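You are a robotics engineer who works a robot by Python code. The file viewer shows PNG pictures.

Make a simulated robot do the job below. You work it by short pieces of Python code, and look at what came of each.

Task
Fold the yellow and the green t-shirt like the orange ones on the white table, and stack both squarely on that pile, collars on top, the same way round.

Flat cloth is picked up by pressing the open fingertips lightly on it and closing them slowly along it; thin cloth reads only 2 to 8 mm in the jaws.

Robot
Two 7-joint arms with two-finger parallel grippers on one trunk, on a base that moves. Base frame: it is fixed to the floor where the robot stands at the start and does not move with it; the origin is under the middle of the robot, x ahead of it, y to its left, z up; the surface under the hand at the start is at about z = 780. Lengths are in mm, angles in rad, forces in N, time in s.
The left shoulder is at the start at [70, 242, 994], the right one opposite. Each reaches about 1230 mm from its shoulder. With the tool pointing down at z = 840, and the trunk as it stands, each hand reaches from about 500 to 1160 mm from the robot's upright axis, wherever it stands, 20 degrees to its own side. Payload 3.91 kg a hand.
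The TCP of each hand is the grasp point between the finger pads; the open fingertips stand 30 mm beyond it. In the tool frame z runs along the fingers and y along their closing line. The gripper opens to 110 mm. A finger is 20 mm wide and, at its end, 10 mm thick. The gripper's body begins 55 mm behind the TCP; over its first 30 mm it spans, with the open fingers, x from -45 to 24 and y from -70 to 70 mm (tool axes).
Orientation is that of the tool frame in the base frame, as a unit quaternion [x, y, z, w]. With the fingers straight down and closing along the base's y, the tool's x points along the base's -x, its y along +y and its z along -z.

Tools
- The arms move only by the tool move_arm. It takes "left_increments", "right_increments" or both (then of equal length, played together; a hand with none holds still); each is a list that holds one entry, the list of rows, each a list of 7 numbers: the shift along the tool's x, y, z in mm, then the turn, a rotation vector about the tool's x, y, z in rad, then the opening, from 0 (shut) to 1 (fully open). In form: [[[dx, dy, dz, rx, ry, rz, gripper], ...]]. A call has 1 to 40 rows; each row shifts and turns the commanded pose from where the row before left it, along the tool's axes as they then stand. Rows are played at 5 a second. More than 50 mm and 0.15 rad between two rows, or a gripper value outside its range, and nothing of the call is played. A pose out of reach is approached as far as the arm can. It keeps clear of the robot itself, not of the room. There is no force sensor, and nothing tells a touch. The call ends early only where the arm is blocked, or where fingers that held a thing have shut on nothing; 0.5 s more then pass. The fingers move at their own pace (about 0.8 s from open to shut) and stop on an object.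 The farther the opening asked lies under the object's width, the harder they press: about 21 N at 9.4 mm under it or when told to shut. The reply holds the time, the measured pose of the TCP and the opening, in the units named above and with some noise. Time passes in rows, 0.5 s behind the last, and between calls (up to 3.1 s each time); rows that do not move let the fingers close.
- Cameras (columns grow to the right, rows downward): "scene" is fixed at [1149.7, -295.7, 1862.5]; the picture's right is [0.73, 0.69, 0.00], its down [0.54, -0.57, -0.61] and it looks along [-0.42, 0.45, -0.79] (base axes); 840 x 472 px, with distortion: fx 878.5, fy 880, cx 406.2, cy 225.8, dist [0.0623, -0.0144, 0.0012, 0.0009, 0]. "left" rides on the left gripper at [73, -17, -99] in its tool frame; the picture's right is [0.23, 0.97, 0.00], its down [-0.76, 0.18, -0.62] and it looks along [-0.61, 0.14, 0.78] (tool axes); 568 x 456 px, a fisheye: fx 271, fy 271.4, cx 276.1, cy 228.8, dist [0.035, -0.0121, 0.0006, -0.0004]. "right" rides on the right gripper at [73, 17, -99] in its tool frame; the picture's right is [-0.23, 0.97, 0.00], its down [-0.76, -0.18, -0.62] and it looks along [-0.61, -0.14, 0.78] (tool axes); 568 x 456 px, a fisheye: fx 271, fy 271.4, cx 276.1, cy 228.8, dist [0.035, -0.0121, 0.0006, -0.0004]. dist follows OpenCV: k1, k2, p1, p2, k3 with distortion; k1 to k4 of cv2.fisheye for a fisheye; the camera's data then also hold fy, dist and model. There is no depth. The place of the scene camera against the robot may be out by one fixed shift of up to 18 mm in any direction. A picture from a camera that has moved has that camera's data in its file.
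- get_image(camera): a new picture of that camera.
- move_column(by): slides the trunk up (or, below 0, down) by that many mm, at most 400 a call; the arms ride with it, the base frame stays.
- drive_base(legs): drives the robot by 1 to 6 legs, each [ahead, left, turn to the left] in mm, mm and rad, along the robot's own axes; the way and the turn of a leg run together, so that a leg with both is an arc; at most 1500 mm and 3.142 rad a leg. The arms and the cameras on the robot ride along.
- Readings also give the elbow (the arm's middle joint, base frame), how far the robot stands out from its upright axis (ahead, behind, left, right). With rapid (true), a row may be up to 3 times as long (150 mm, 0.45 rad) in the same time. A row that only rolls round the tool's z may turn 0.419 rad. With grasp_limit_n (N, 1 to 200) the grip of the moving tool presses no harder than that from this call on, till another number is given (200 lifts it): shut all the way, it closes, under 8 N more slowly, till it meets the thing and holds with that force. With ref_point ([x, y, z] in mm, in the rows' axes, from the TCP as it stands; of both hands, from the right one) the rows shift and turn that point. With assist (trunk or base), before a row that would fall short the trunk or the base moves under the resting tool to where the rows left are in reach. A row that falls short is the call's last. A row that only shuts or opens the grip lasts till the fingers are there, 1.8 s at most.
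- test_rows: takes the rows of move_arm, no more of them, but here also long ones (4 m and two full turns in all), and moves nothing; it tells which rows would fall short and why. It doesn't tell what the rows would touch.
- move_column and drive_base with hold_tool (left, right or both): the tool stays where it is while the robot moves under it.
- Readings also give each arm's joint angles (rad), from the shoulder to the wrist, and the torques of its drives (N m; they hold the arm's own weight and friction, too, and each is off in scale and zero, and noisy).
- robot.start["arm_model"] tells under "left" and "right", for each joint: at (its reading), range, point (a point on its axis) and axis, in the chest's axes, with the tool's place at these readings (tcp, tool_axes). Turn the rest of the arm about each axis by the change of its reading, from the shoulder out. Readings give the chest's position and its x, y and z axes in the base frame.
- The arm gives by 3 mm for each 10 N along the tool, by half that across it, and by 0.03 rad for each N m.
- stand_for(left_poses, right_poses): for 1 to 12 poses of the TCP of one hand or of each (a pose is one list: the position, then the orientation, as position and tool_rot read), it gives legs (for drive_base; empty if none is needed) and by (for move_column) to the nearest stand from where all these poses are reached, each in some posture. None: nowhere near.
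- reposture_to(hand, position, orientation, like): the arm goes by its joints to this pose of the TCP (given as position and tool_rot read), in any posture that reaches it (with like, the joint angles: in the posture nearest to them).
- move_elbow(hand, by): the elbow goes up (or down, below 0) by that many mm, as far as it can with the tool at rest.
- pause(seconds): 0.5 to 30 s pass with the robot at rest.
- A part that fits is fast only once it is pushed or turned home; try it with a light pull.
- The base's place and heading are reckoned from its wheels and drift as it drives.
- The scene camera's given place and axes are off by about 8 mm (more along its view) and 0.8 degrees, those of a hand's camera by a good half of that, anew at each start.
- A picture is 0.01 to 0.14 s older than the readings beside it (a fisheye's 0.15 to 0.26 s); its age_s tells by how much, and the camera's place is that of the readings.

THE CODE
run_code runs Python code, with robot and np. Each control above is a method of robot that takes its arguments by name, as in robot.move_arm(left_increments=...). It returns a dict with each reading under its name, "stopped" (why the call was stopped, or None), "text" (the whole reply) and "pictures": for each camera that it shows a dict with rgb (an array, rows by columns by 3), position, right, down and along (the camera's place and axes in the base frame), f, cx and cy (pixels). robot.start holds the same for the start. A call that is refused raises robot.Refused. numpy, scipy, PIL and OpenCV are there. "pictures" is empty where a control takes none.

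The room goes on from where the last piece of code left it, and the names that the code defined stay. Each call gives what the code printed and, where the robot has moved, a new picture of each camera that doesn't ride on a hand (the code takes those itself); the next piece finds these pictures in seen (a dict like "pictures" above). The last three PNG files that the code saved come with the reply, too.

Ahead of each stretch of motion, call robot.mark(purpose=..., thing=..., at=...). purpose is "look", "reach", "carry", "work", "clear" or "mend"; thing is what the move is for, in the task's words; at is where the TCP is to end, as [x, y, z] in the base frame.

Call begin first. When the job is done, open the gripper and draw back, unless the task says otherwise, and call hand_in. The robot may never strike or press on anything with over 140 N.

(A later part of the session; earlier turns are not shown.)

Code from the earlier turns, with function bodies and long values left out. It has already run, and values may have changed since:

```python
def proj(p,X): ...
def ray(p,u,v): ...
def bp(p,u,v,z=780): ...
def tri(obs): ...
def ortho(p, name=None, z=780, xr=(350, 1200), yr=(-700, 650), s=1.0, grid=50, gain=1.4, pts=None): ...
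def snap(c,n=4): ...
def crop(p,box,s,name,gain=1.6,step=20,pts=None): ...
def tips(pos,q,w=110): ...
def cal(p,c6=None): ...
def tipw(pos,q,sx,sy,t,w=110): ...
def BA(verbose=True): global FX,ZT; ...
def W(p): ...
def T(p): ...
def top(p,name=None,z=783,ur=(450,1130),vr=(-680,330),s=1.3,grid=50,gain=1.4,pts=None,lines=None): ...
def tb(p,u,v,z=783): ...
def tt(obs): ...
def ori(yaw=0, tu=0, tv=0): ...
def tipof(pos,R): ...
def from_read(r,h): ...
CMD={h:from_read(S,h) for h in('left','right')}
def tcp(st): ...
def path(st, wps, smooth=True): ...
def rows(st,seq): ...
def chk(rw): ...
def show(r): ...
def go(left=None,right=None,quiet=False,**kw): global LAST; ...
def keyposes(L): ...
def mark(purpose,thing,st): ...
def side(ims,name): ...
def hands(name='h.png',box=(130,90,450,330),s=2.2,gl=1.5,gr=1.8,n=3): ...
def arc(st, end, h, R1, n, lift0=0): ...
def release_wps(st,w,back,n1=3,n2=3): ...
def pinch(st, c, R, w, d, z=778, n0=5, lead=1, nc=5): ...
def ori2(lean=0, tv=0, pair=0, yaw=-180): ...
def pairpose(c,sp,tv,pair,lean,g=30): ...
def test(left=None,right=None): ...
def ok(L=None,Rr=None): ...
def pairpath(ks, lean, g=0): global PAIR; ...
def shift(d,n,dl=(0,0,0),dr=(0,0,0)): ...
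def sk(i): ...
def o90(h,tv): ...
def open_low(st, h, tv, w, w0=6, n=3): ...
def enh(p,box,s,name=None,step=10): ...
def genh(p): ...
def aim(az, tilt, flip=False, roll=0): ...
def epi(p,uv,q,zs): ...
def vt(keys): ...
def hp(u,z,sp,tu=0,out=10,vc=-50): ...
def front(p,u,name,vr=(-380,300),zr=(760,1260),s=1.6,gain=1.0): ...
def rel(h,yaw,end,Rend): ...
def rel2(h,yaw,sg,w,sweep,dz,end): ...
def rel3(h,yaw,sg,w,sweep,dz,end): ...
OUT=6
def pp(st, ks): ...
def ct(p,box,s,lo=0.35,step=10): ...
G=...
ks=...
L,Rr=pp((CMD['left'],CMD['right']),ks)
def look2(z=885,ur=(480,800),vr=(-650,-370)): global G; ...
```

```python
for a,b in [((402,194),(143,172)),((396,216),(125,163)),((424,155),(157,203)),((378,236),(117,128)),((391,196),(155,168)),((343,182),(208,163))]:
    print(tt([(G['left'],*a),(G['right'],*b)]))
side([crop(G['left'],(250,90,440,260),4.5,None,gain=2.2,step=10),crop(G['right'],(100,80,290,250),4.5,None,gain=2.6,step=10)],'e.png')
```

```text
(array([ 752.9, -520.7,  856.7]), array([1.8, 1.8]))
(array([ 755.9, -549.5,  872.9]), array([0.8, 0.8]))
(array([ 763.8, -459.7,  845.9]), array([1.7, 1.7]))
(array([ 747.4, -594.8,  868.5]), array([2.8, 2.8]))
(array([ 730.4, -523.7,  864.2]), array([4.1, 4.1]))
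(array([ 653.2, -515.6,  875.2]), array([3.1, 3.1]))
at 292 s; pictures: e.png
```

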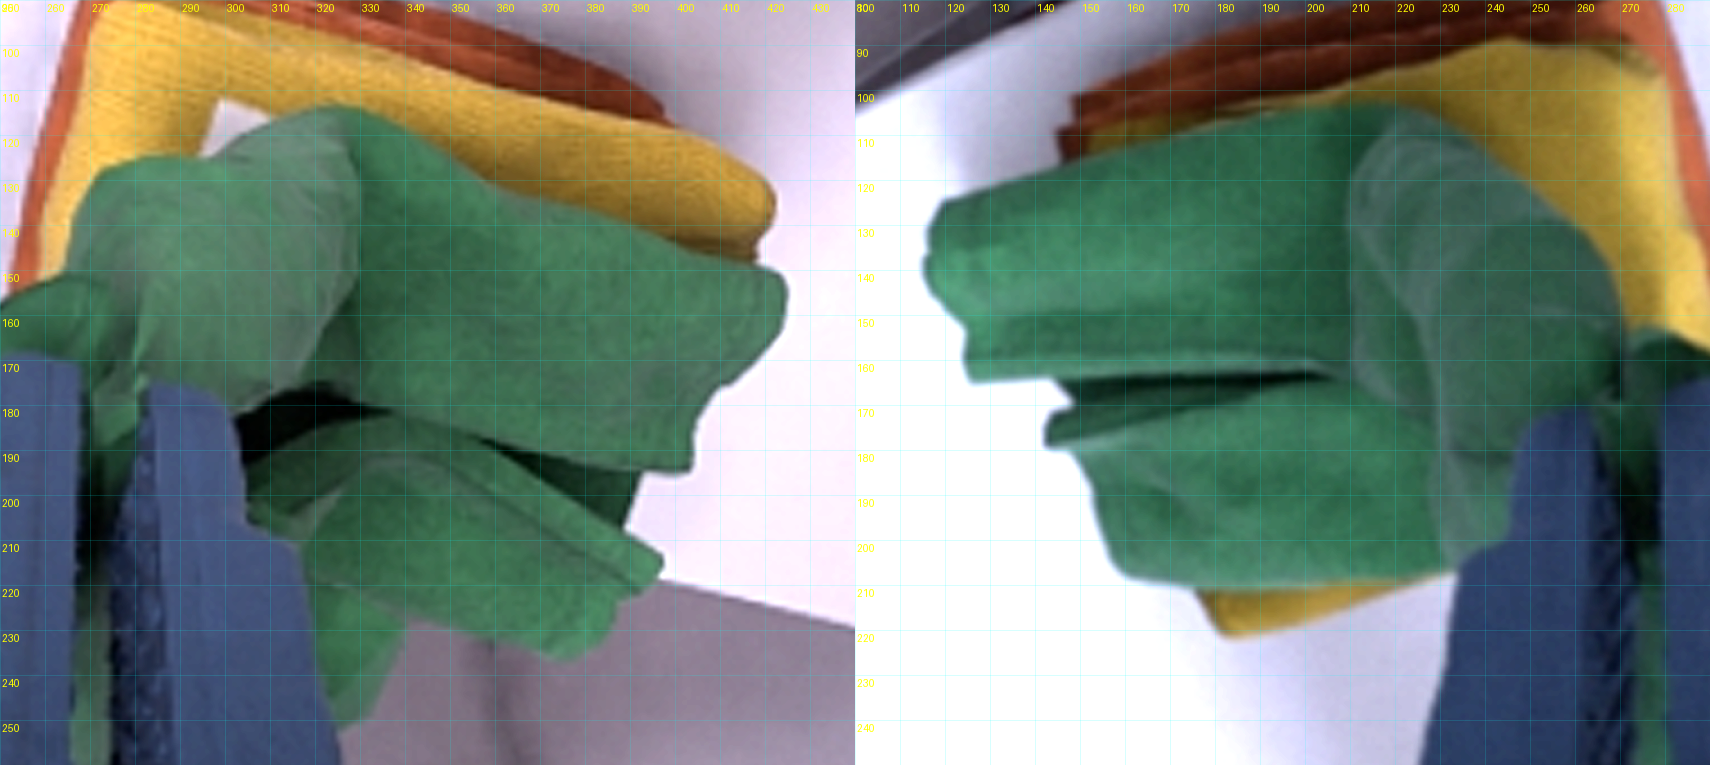

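```python
ks=[(545,1031,-505,133,0,2),(508,1034,-501,133,0,5)]
L,Rr=pp((CMD['left'],CMD['right']),ks)
if ok(L,Rr):
    mark('work','green t-shirt, draw its lower half square on the pile',Rr[-1])
    go(L,Rr)
    look2(865)
```

```text
every row is in reach
left tip [ 504.4 -434.2 1033.6] err [-3.6  0.3 -0.4] ang 0.007 grip 6.4 
   q [2.133, 0.148, -1.684, 1.686, 2.084, -1.393, 0.267] tq [44.0, 7.07, 17.95, -9.02, -0.13, -0.38, -0.03] elb [ 595.   87. 1279.]
right tip [ 507.1 -567.9 1035.1] err [-0.9 -0.4  1.1] ang 0.005 grip 6.2 
   q [2.398, 1.045, -2.089, 1.894, -1.049, 1.611, 1.986] tq [30.44, -21.87, 15.63, -8.51, -0.15, 0.26, -0.23] elb [  30. -750. 1202.]
t 294.0 stopped None
at 294 s; pictures: scene, b.png, c.png
```

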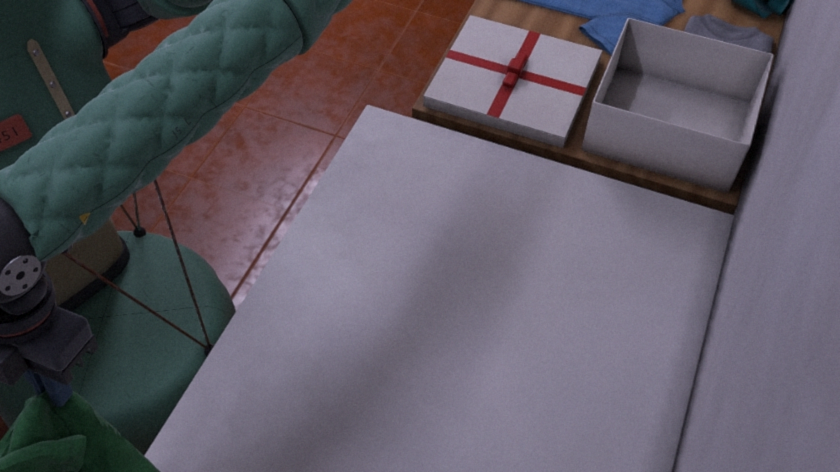

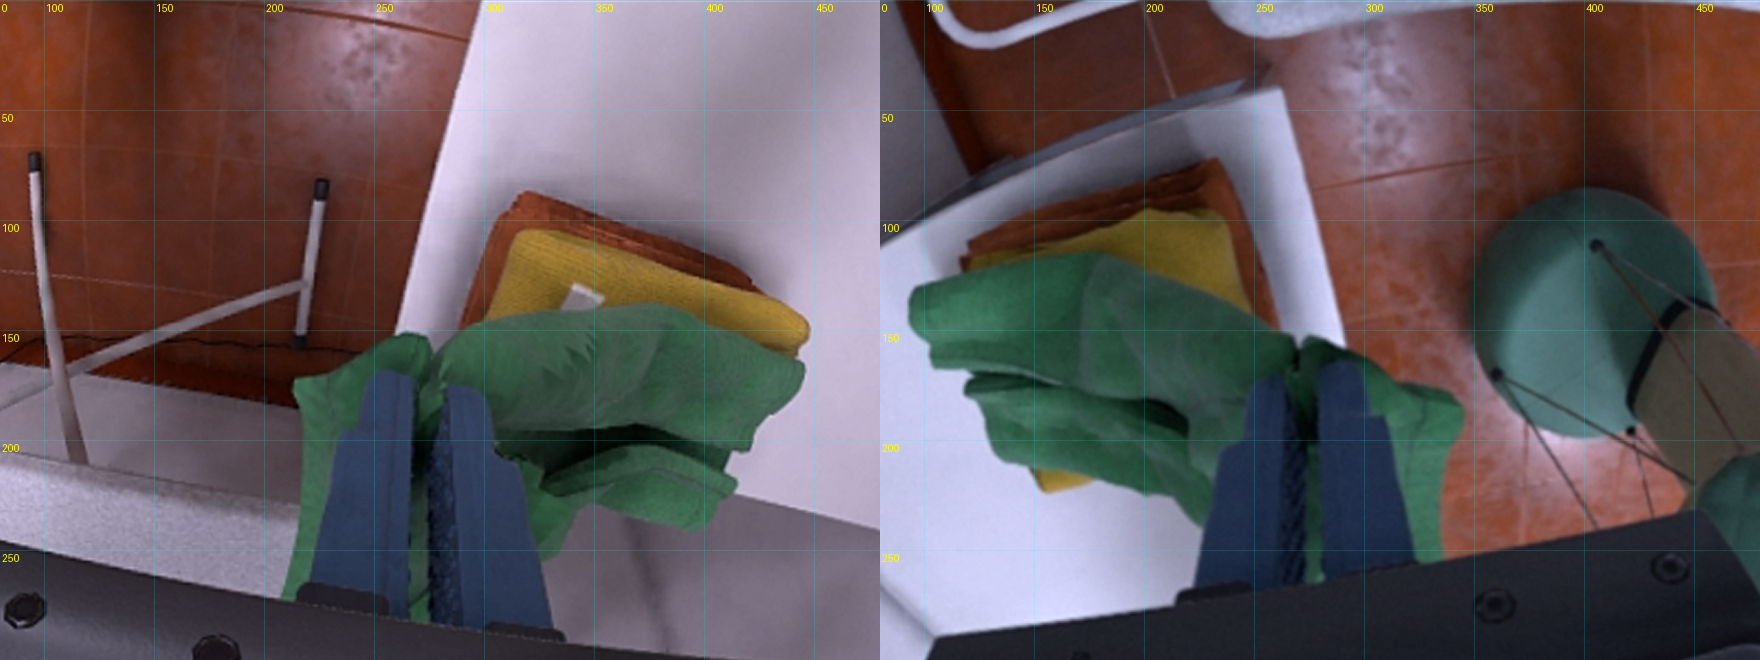

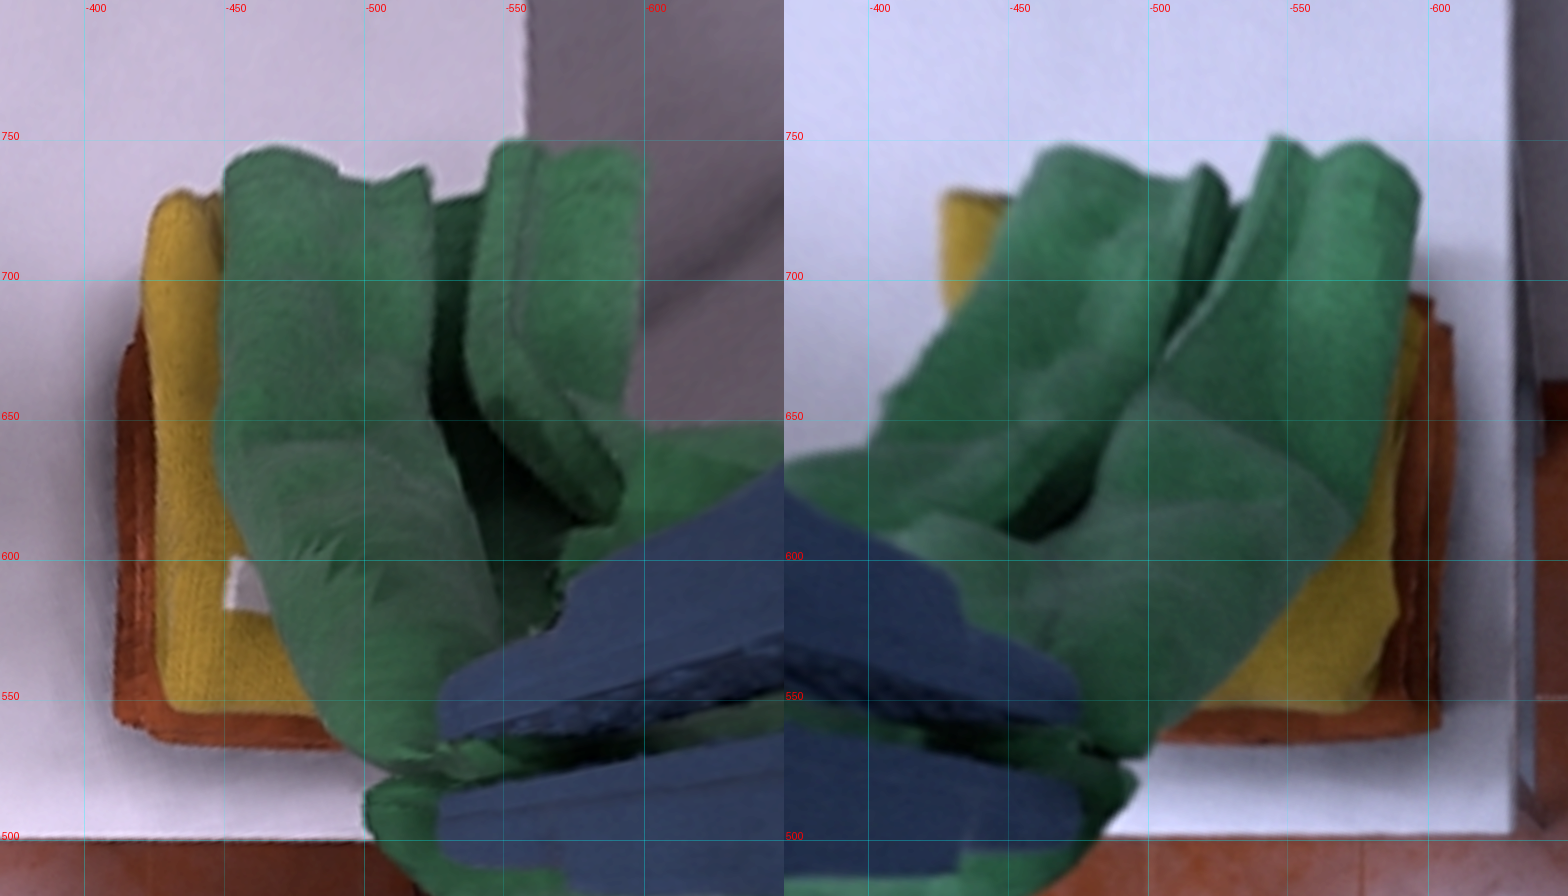

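```python
ks=[(484,1036,-494,133,0,5)]
L,Rr=pp((CMD['left'],CMD['right']),ks)
if ok(L,Rr):
    mark('work','green t-shirt, draw its lower half square on the pile',Rr[-1])
    go(L,Rr)
    look2(865)
```

```text
every row is in reach
left tip [ 480.7 -426.9 1036. ] err [-3.3  0.6 -0. ] ang 0.005 grip 6.4 
   q [2.152, 0.15, -1.676, 1.73, 2.096, -1.381, 0.305] tq [42.51, 7.38, 16.98, -9.14, -0.2, -0.4, -0.04] elb [ 591.   89. 1287.]
right tip [ 482.7 -560.6 1037.3] err [-1.3 -0.1  1.3] ang 0.007 grip 6.2 
   q [2.419, 1.082, -2.079, 1.946, -1.047, 1.627, 2.014] tq [29.15, -24.21, 14.33, -7.41, -0.17, 0.18, -0.2] elb [  11. -755. 1193.]
t 295.6 stopped None
at 296 s; pictures: scene, b.png, c.png
```

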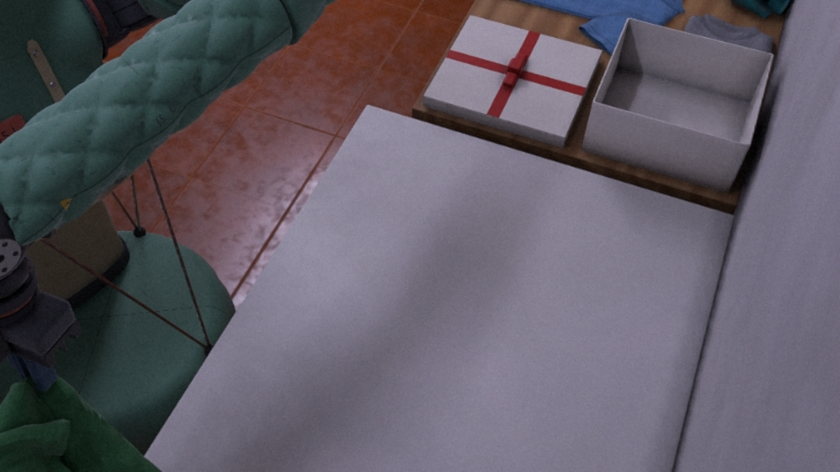

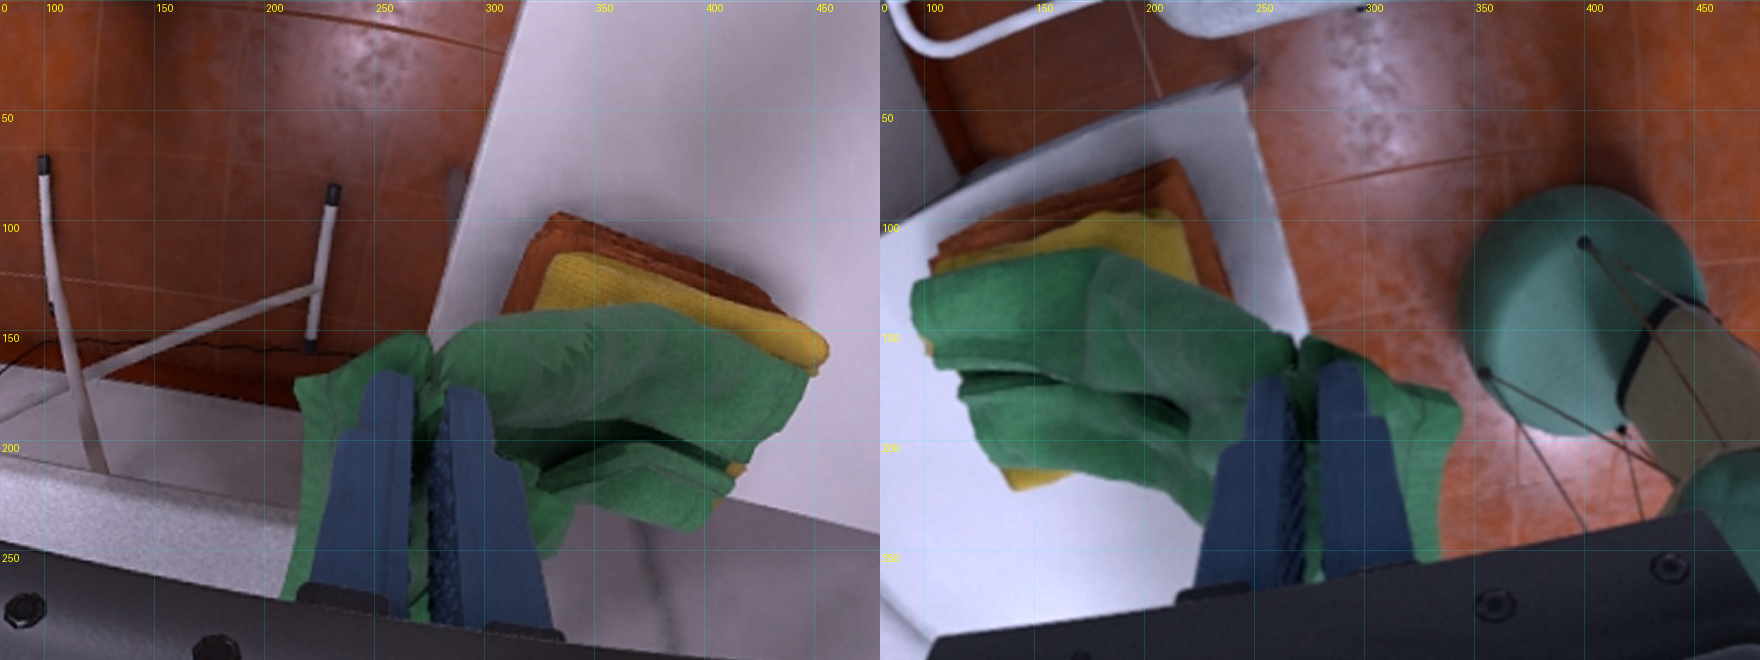

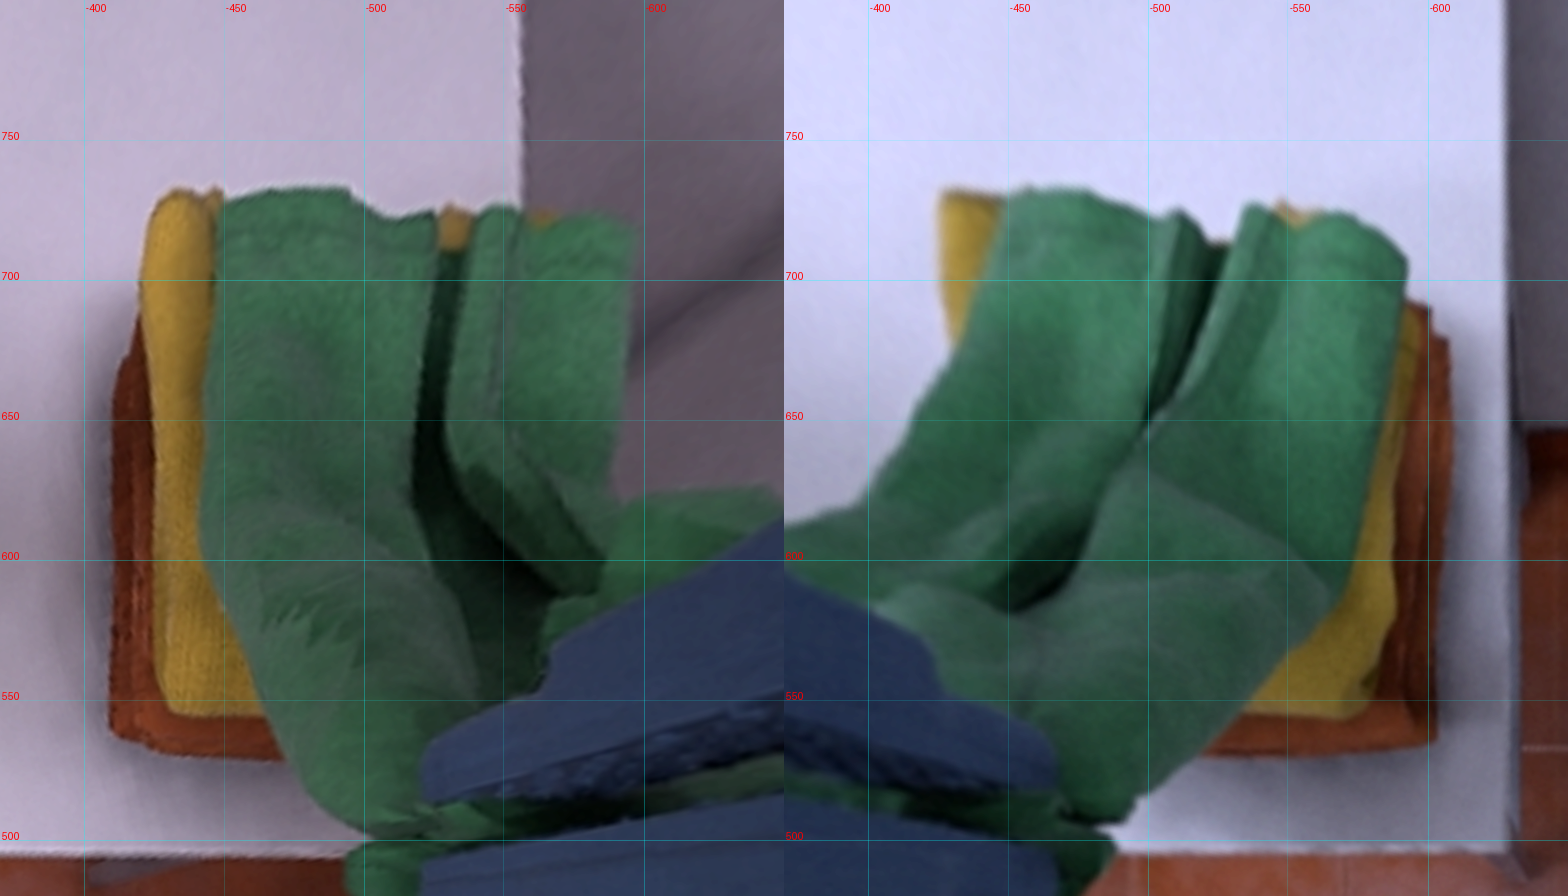

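```python
ks=[(512,1014,-503,133,0,3),(548,1005,-508,133,6,3),(590,994,-509,134,17,3),(628,966,-509,135,29,4),(655,927,-509,135,39,5)]
L,Rr=pp((CMD['left'],CMD['right']),ks)
print(chk(rows(CMD['left'],L)))
if ok(L,Rr):
    mark('work','green t-shirt, fold it in half on the pile',Rr[-1])
    go(L,Rr)
    look2(895)
```

```text
(np.float64(17.1), np.float64(0.064))
every row is in reach
left tip [ 651.5 -440.7  927.1] err [-3.5  0.8  0.1] ang 0.002 grip 6.0 
   q [1.737, 0.176, -1.609, 1.25, 2.405, -1.595, -0.127] tq [56.77, 0.79, 18.99, -2.68, 0.41, -0.47, 0.07] elb [ 668.   75. 1082.]
right tip [ 654.1 -575.9  928.9] err [-0.9  0.6  1.9] ang 0.01 grip 6.0 
   q [2.054, 0.574, -2.201, 1.295, -0.85, 2.011, 1.782] tq [51.06, -7.37, 13.57, -8.61, -0.28, 0.72, -0.2] elb [ 290. -650. 1194.]
t 299.8 stopped None
at 300 s; pictures: scene, b.png, c.png
```

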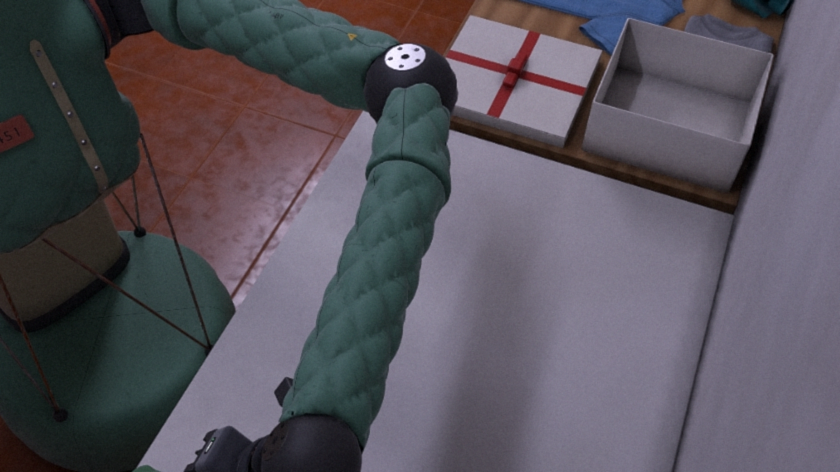

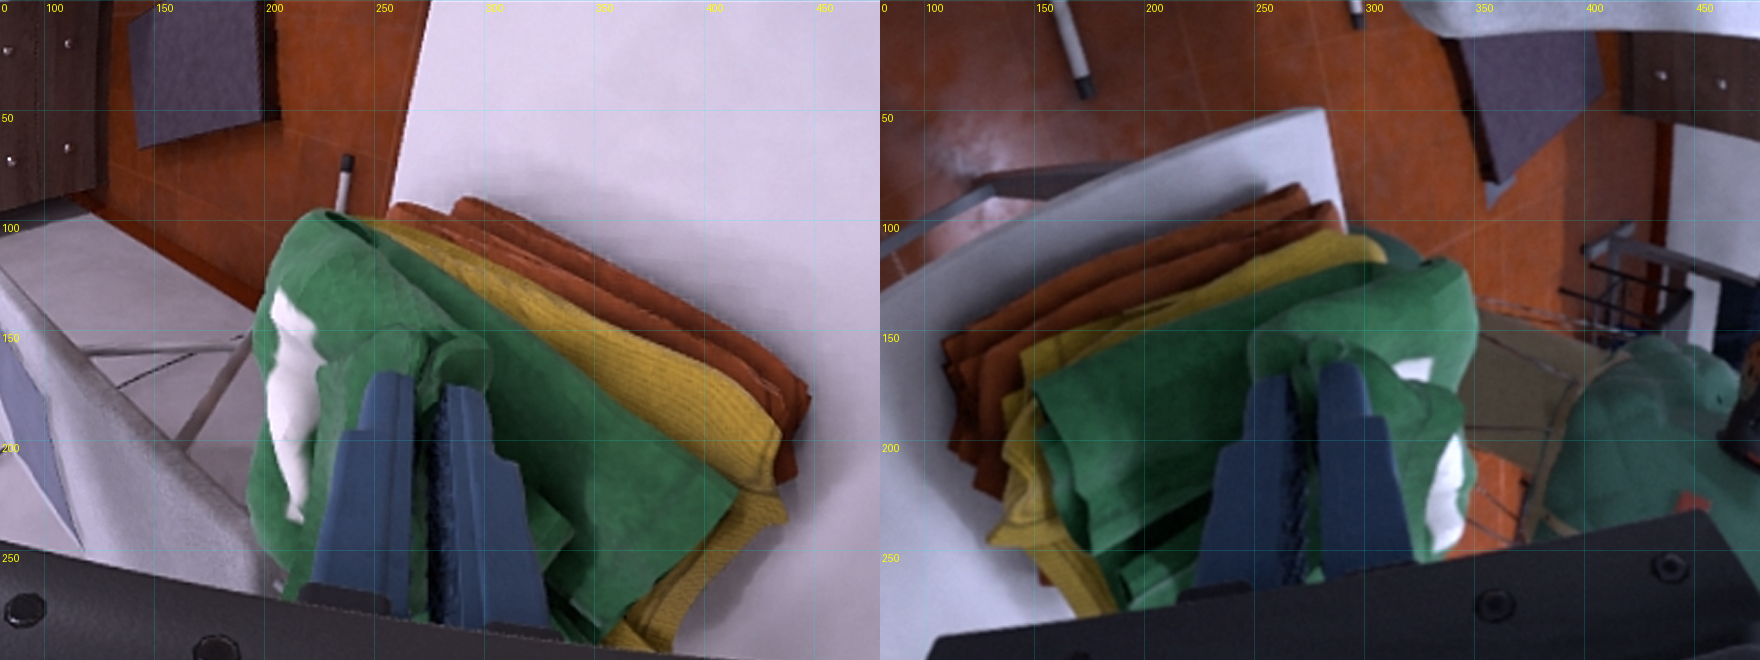

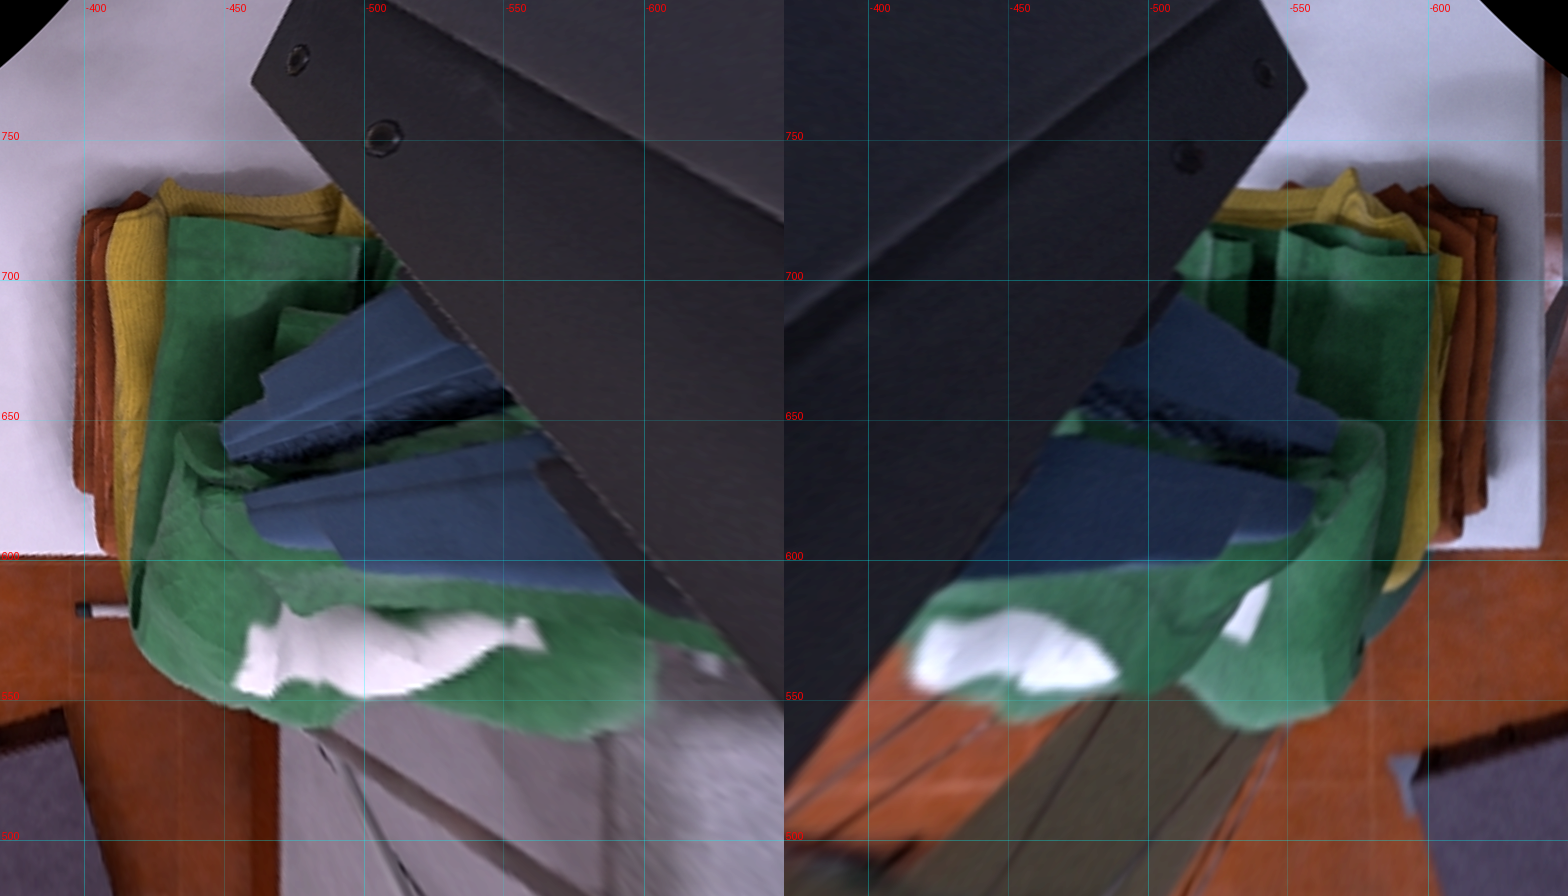

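```python
for z in (860,875,890,905):
    print(z,[tb(G['left'],x,y,z).round(0) for x,y in [(228,96),(218,98),(243,98),(414,222)]],[tb(G['right'],x,y,z).round(0) for x,y in [(330,119),(343,121),(308,112),(151,173)]])
print(tt([(G['left'],206,131),(G['right'],331,252)]),tt([(G['left'],214,237),(G['right'],341,197)]))
S=snap('scene',4)
side([crop(G['left'],(180,70,320,260),4.5,None,gain=2.2,step=10),crop(G['right'],(240,80,380,270),4.5,None,gain=2.6,step=10),crop(S,(110,400,250,472),4,None,gain=2,step=10)],'e.png')
```

```text
860 [array([ 539., -433.,  860.]), array([ 526., -439.,  860.]), array([ 557., -429.,  860.]), array([ 723., -450.,  860.])] [array([ 528., -554.,  860.]), array([ 507., -544.,  860.]), array([ 557., -572.,  860.]), array([ 704., -589.,  860.])]
875 [array([ 555., -426.,  875.]), array([ 543., -432.,  875.]), array([ 572., -423.,  875.]), array([ 722., -442.,  875.])] [array([ 545., -563.,  875.]), array([ 526., -554.,  875.]), array([ 571., -579.,  875.]), array([ 705., -595.,  875.])]
890 [array([ 570., -420.,  890.]), array([ 560., -425.,  890.]), array([ 586., -417.,  890.]), array([ 722., -434.,  890.])] [array([ 561., -572.,  890.]), array([ 544., -564.,  890.]), array([ 585., -587.,  890.]), array([ 707., -601.,  890.])]
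905 [array([ 586., -413.,  905.]), array([ 577., -417.,  905.]), array([ 600., -410.,  905.]), array([ 721., -426.,  905.])] [array([ 578., -582.,  905.]), array([ 563., -574.,  905.]), array([ 600., -595.,  905.]), array([ 709., -608.,  905.])]
(array([ 584.7, -439.1,  910.5]), array([7.2, 7.2])) (array([ 596.8, -526.1,  921.8]), array([4.1, 4.1]))
at 300 s; pictures: e.png
```

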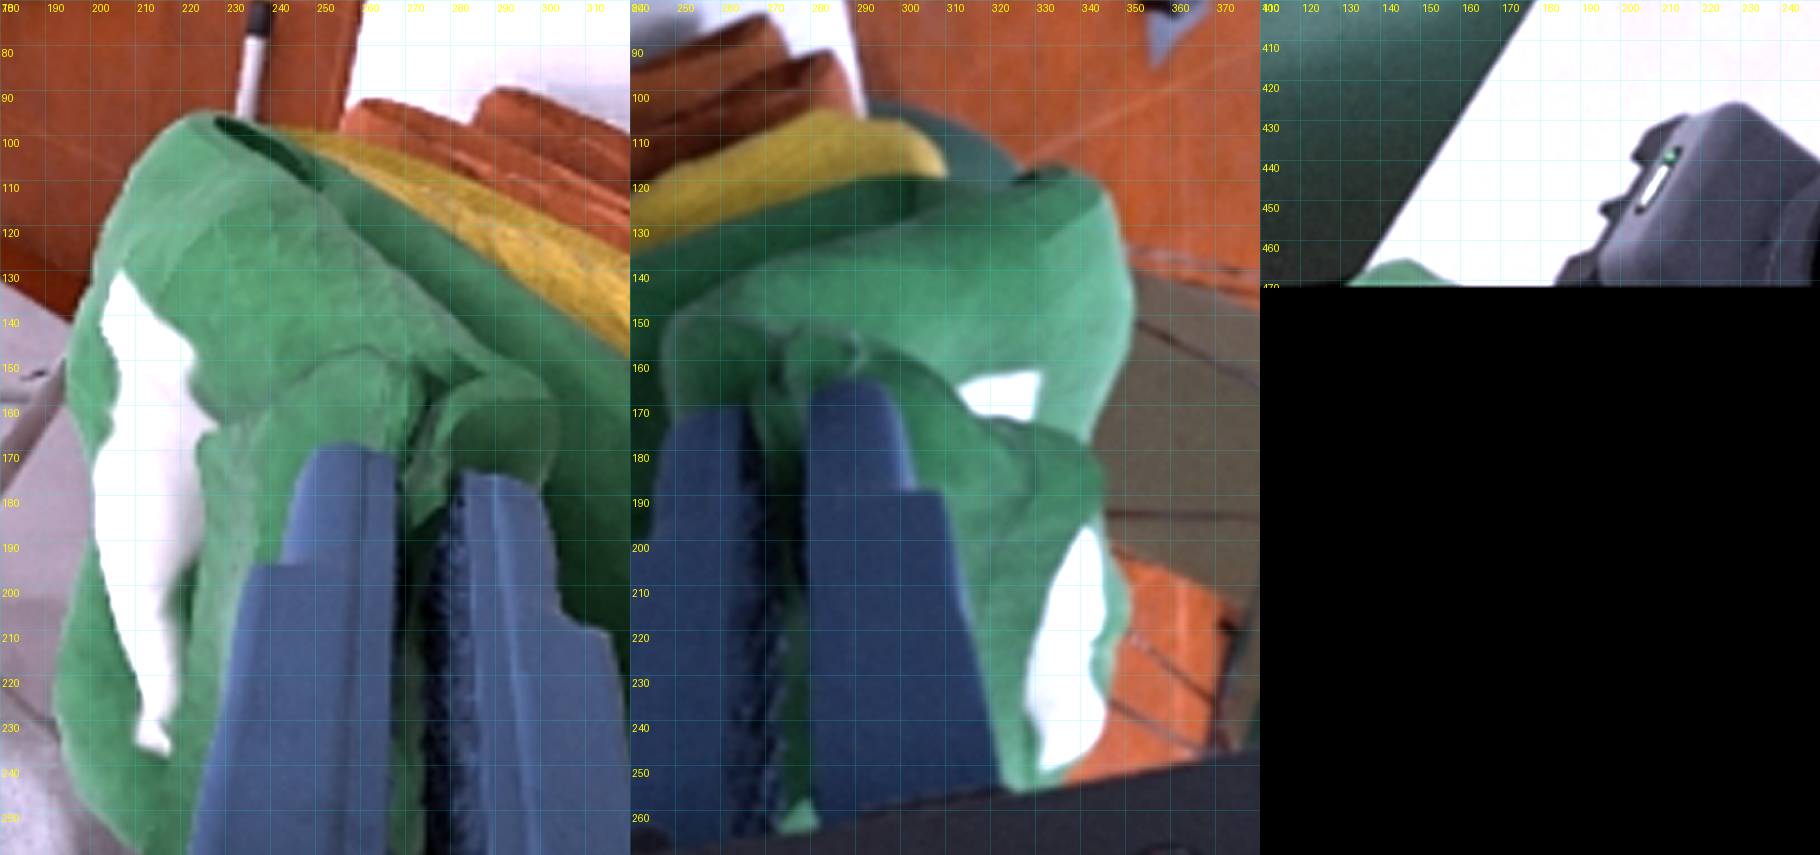

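```python
print(tt([(S,145,465),(G['left'],221,95)]))
ks=[(665,899,-510,135,41,4)]
L,Rr=pp((CMD['left'],CMD['right']),ks)
def opl(st,yaw,out,tu,w,w0=6,n=4,d=(0,0,0)):
    y0=st[1].apply([0,1,0]);y0=y0 if y0[0]>0 else -y0
    f=st[0]+y0*w0/2+np.array(d);R=ori(yaw,tu,out);y1=R.apply([0,1,0]);y1=y1 if y1[0]>0 else -y1
    return path((st[0],st[1],w0),[(f-y1*w/2,R,w,n)],smooth=False)
L2=opl(L[-1],-90,OUT,32,42,n=5);R2=opl(Rr[-1],-270,-OUT,32,42,n=5)
print(L2[-1][0],R2[-1][0])
if ok(L+L2,Rr+R2):
    mark('work','green t-shirt, set its shoulders down on the pile',R2[-1])
    go(L+L2,Rr+R2)
    look2(895)
```

```text
(array([ 560.1, -423.5,  886.2]), array([1.4, 1.4]))
[ 649.453 -442.01   908.143] [ 649.453 -577.99   908.143]
every row is in reach
left tip [ 646.3 -441.9  908.7] err [-3.2  0.1  0.6] ang 0.002 grip 42.0 
   q [1.772, 0.182, -1.662, 1.312, 2.332, -1.518, -0.115] tq [55.12, 1.37, 18.71, -3.58, 0.35, -0.38, 0.0] elb [ 666.   80. 1098.]
right tip [ 648.3 -577.2  910. ] err [-1.1  0.8  1.9] ang 0.007 grip 42.5 
   q [2.084, 0.621, -2.218, 1.377, -0.881, 1.868, 1.791] tq [48.78, -10.06, 13.18, -7.56, -0.03, 0.82, 0.0] elb [ 267. -665. 1198.]
t 302.1 stopped None
at 302 s; pictures: scene, b.png, c.png
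```

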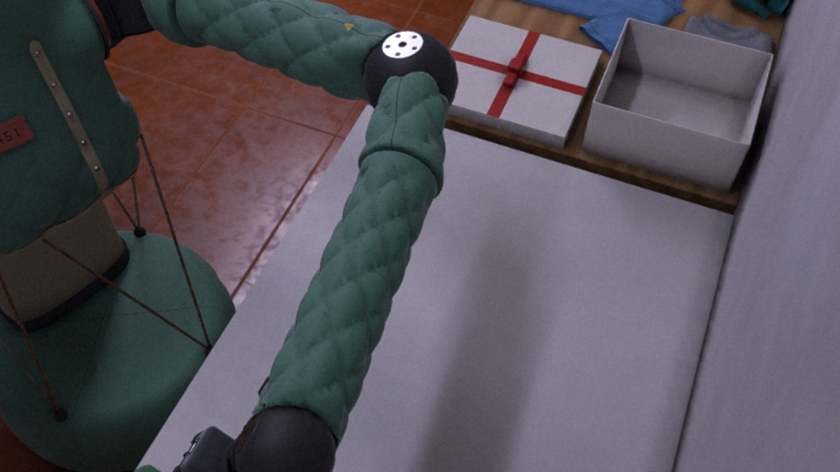

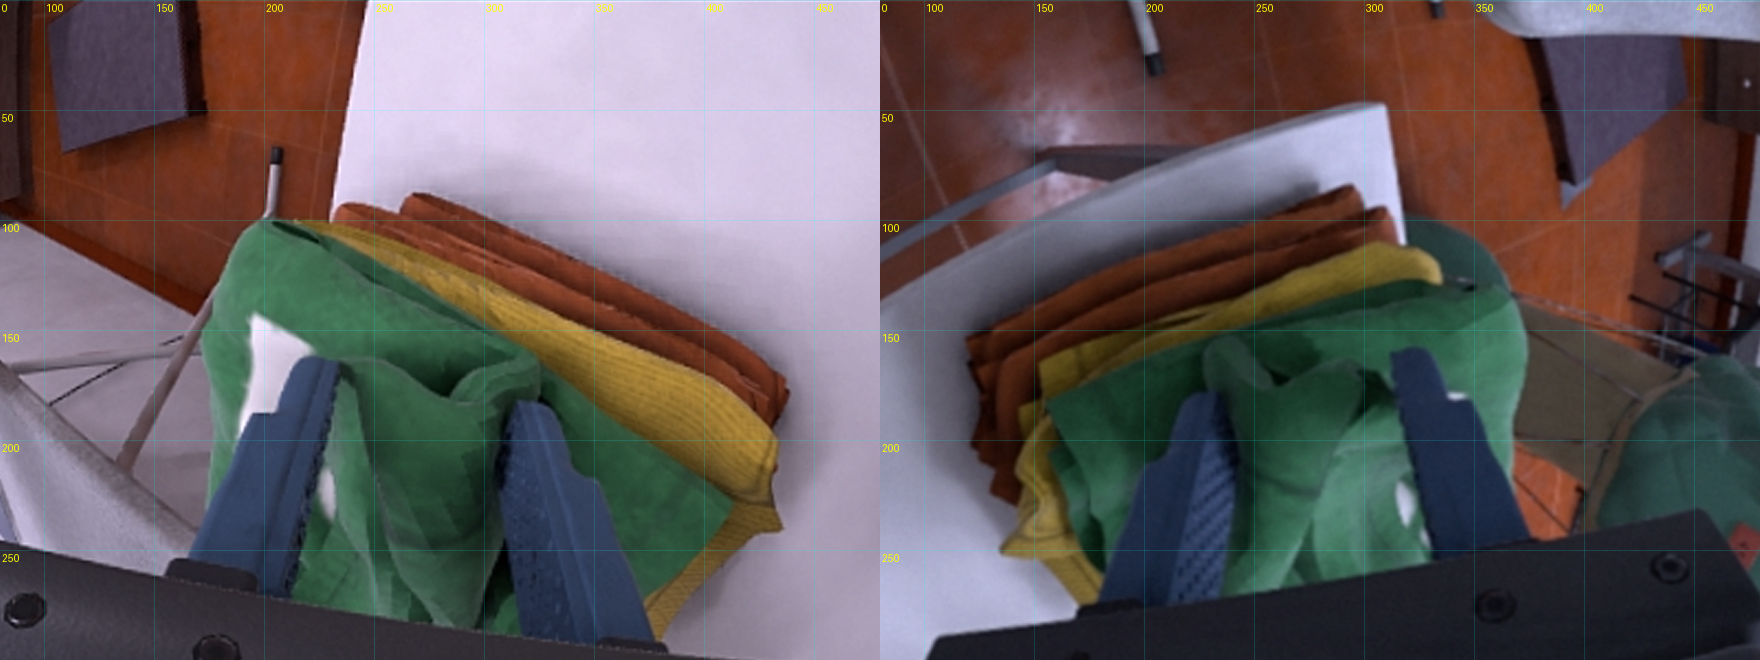

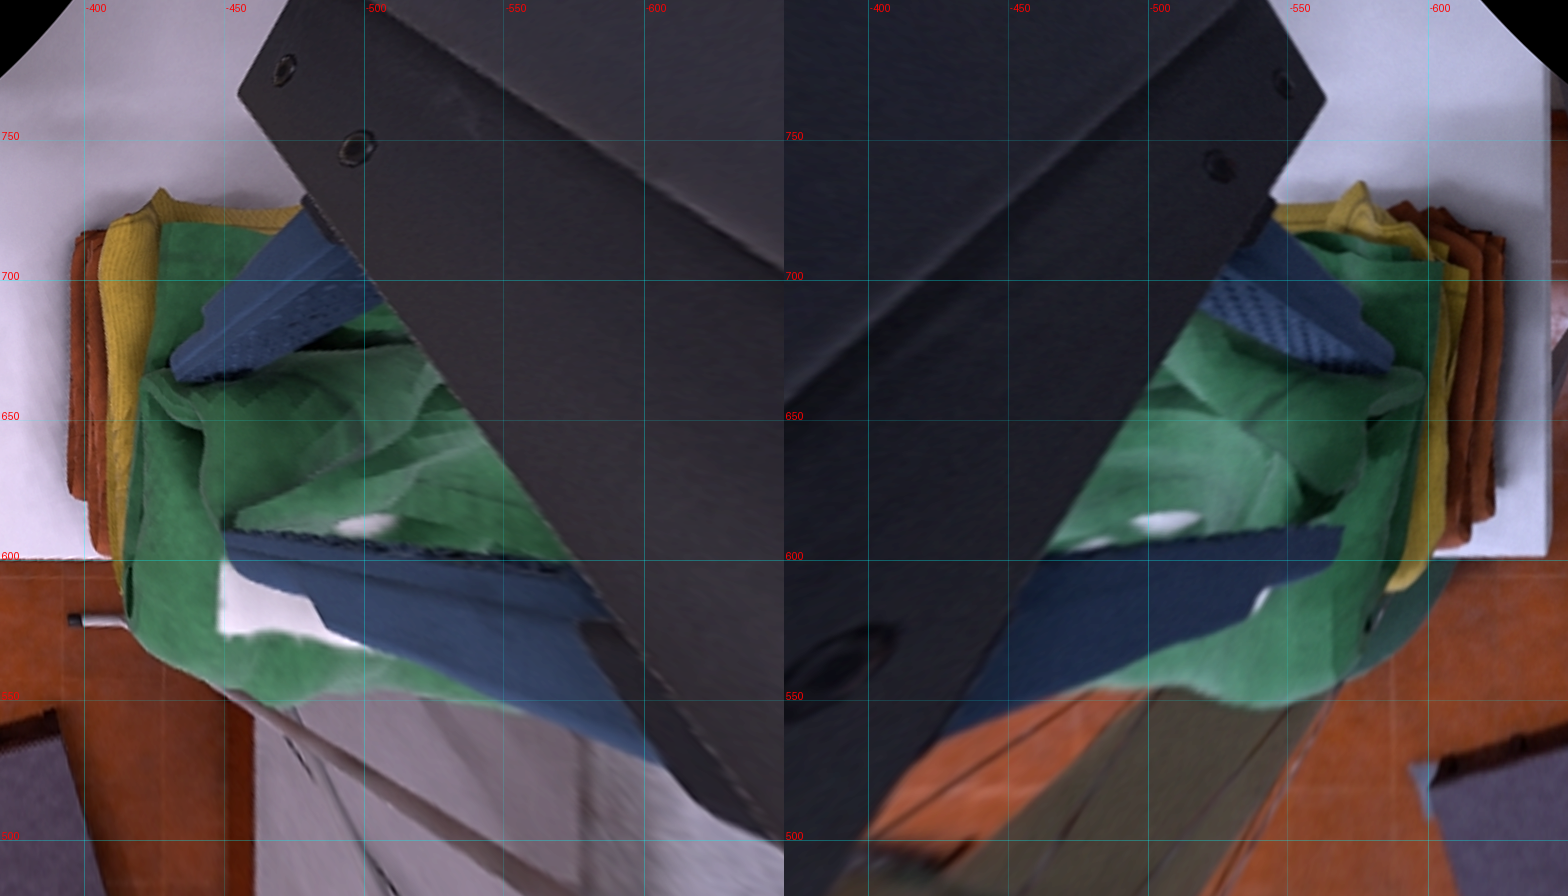

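```python
print(tt([(G['left'],228,226),(G['right'],319,228)]))
def sw(st,yaw,out,dv):
    v=st[0][1]
    return path(st,[((643,v,904),ori(yaw,10,out),54,4),((668,v+dv*0.4,901),ori(yaw,4,out),54,3),((715,v+dv,896),None,None,5),((752,v+dv,889),None,None,4),((775,v+dv,892),None,None,2),((790,v+dv,935),ori(yaw,0,out),None,3),((760,v,1000),None,40,4)])
L=sw(CMD['left'],-90,OUT,-6);Rr=sw(CMD['right'],-270,-OUT,6)
print(chk(rows(CMD['left'],L)))
if ok(L,Rr):
    mark('work','green t-shirt, lay its collar flat',Rr[17])
    go(L,Rr)
    look2(895)
```

```text
(array([ 611.5, -504.2,  893.3]), array([0.5, 0.5]))
(np.float64(21.5), np.float64(0.096))
every row is in reach
left tip [ 756.  -442.5 1001.5] err [-4.  -0.5  1.5] ang 0.008 grip 40.0 
   q [1.991, 0.148, -1.77, 1.246, 2.009, -1.478, -0.166] tq [53.34, 3.77, 17.45, -6.99, -0.19, -0.35, 0.09] elb [ 630.   74. 1208.]
right tip [ 757.9 -578.3 1002.9] err [-2.1 -0.3  2.9] ang 0.006 grip 39.9 
   q [2.143, 0.634, -2.086, 1.311, -0.997, 1.52, 1.77] tq [48.6, -9.97, 15.43, -8.07, -0.12, 0.3, -0.27] elb [ 250. -662. 1226.]
t 308.4 stopped None
at 308 s; pictures: scene, b.png, c.png
```

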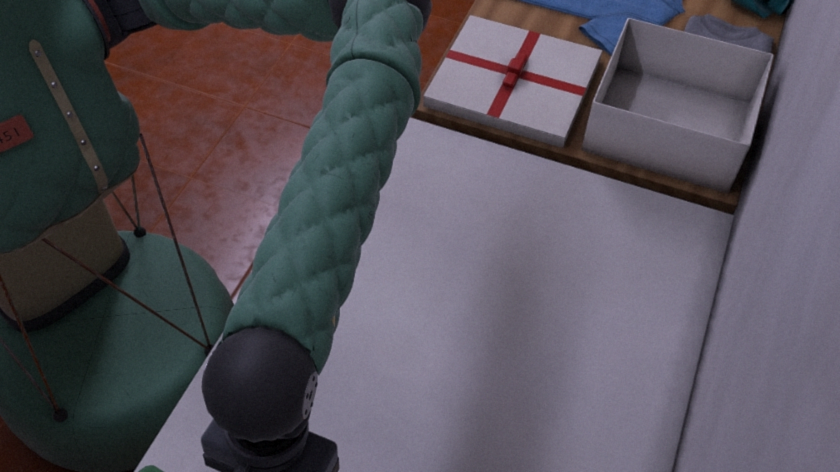

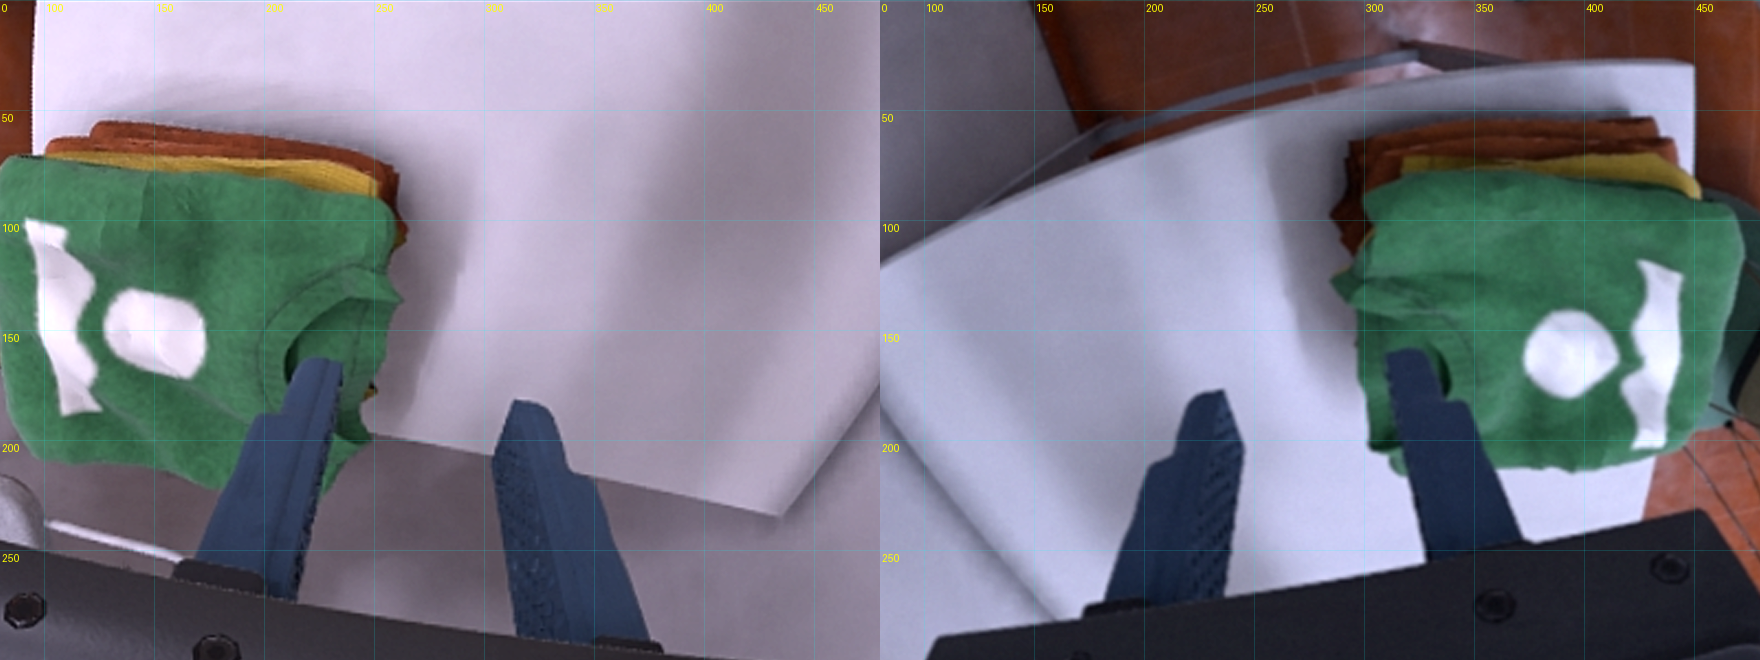

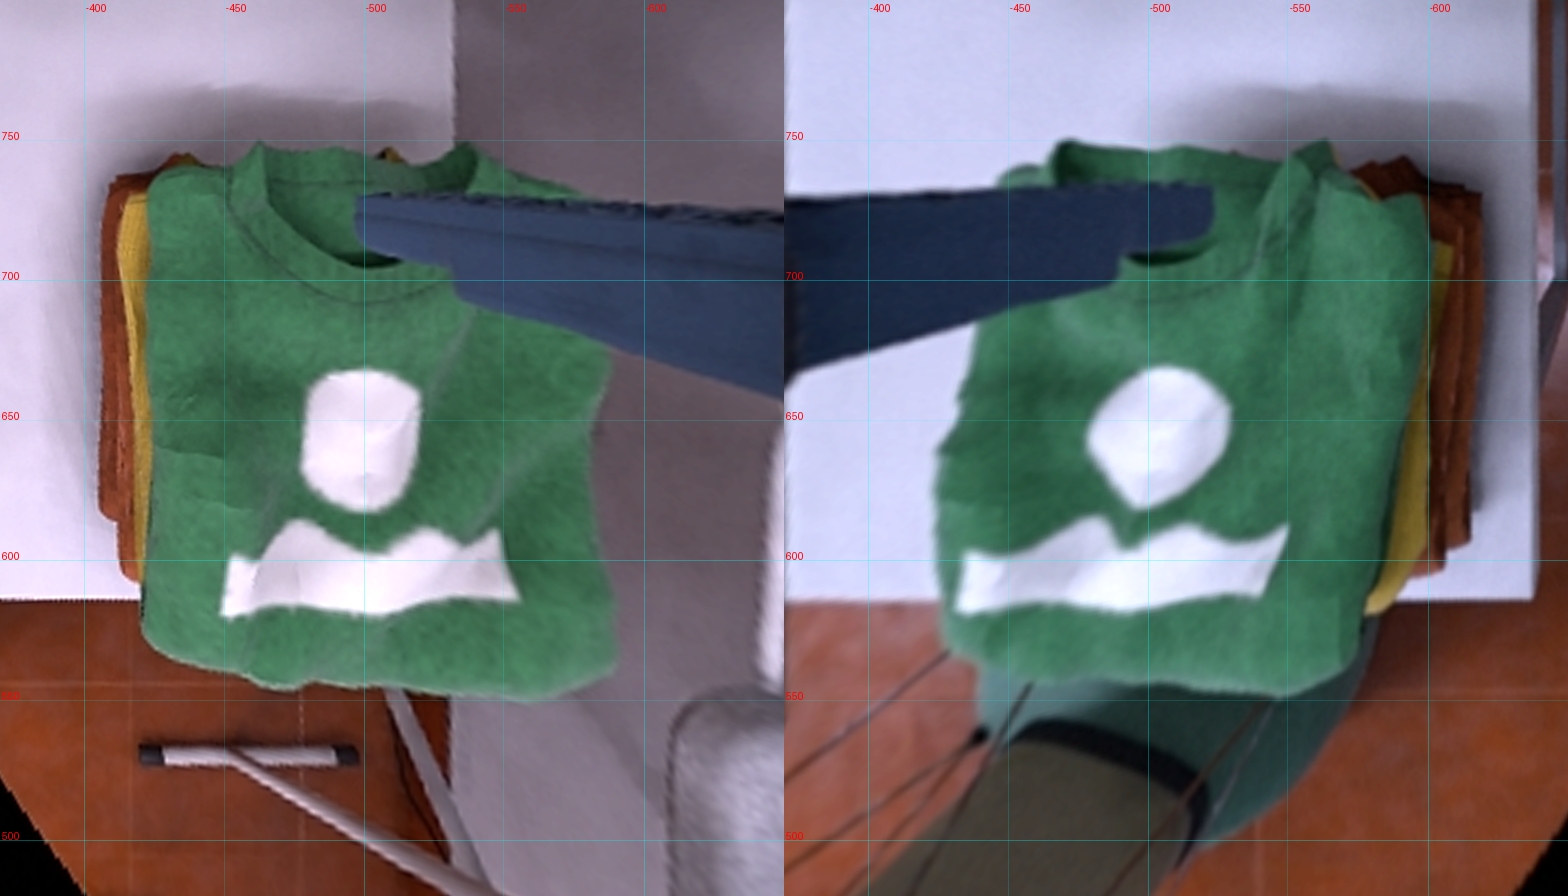

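```python
for n,a,b in [('print L low',(91,100),(437,203)),('print L up',(110,104),(422,203)),('print R low',(108,188),(445,125)),('print R up',(126,186),(424,118)),('circle top',(173,156),(373,162)),('circle bottom',(127,147),(416,163)),('neck',(209,163),(339,171)),('collar L',(263,135),(303,203)),('collar R',(248,201),(285,129))]:
    print(n,tt([(G['left'],*a),(G['right'],*b)]))
side([crop(G['left'],(60,40,290,240),3.8,None,gain=2.0,step=20),crop(G['right'],(265,35,495,235),3.8,None,gain=2.4,step=20)],'e.png')
```

```text
print L low (array([ 589.2, -444.4,  908.1]), array([0., 0.]))
print L up (array([ 609.3, -447.5,  906.8]), array([0.3, 0.3]))
print R low (array([ 593.4, -545.2,  905.3]), array([0.2, 0.2]))
print R up (array([ 610.5, -548.6,  892.4]), array([0.8, 0.8]))
circle top (array([ 666. , -503.2,  888.8]), array([0.4, 0.4]))
circle bottom (array([ 617.7, -497. ,  894.6]), array([0.2, 0.2]))
neck (array([ 704.4, -502. ,  892.6]), array([0.6, 0.6]))
collar L (array([ 749.4, -464.2,  887.8]), array([0.2, 0.2]))
collar R (array([ 750.4, -553.1,  875.8]), array([0.6, 0.6]))
at 308 s; pictures: e.png
```

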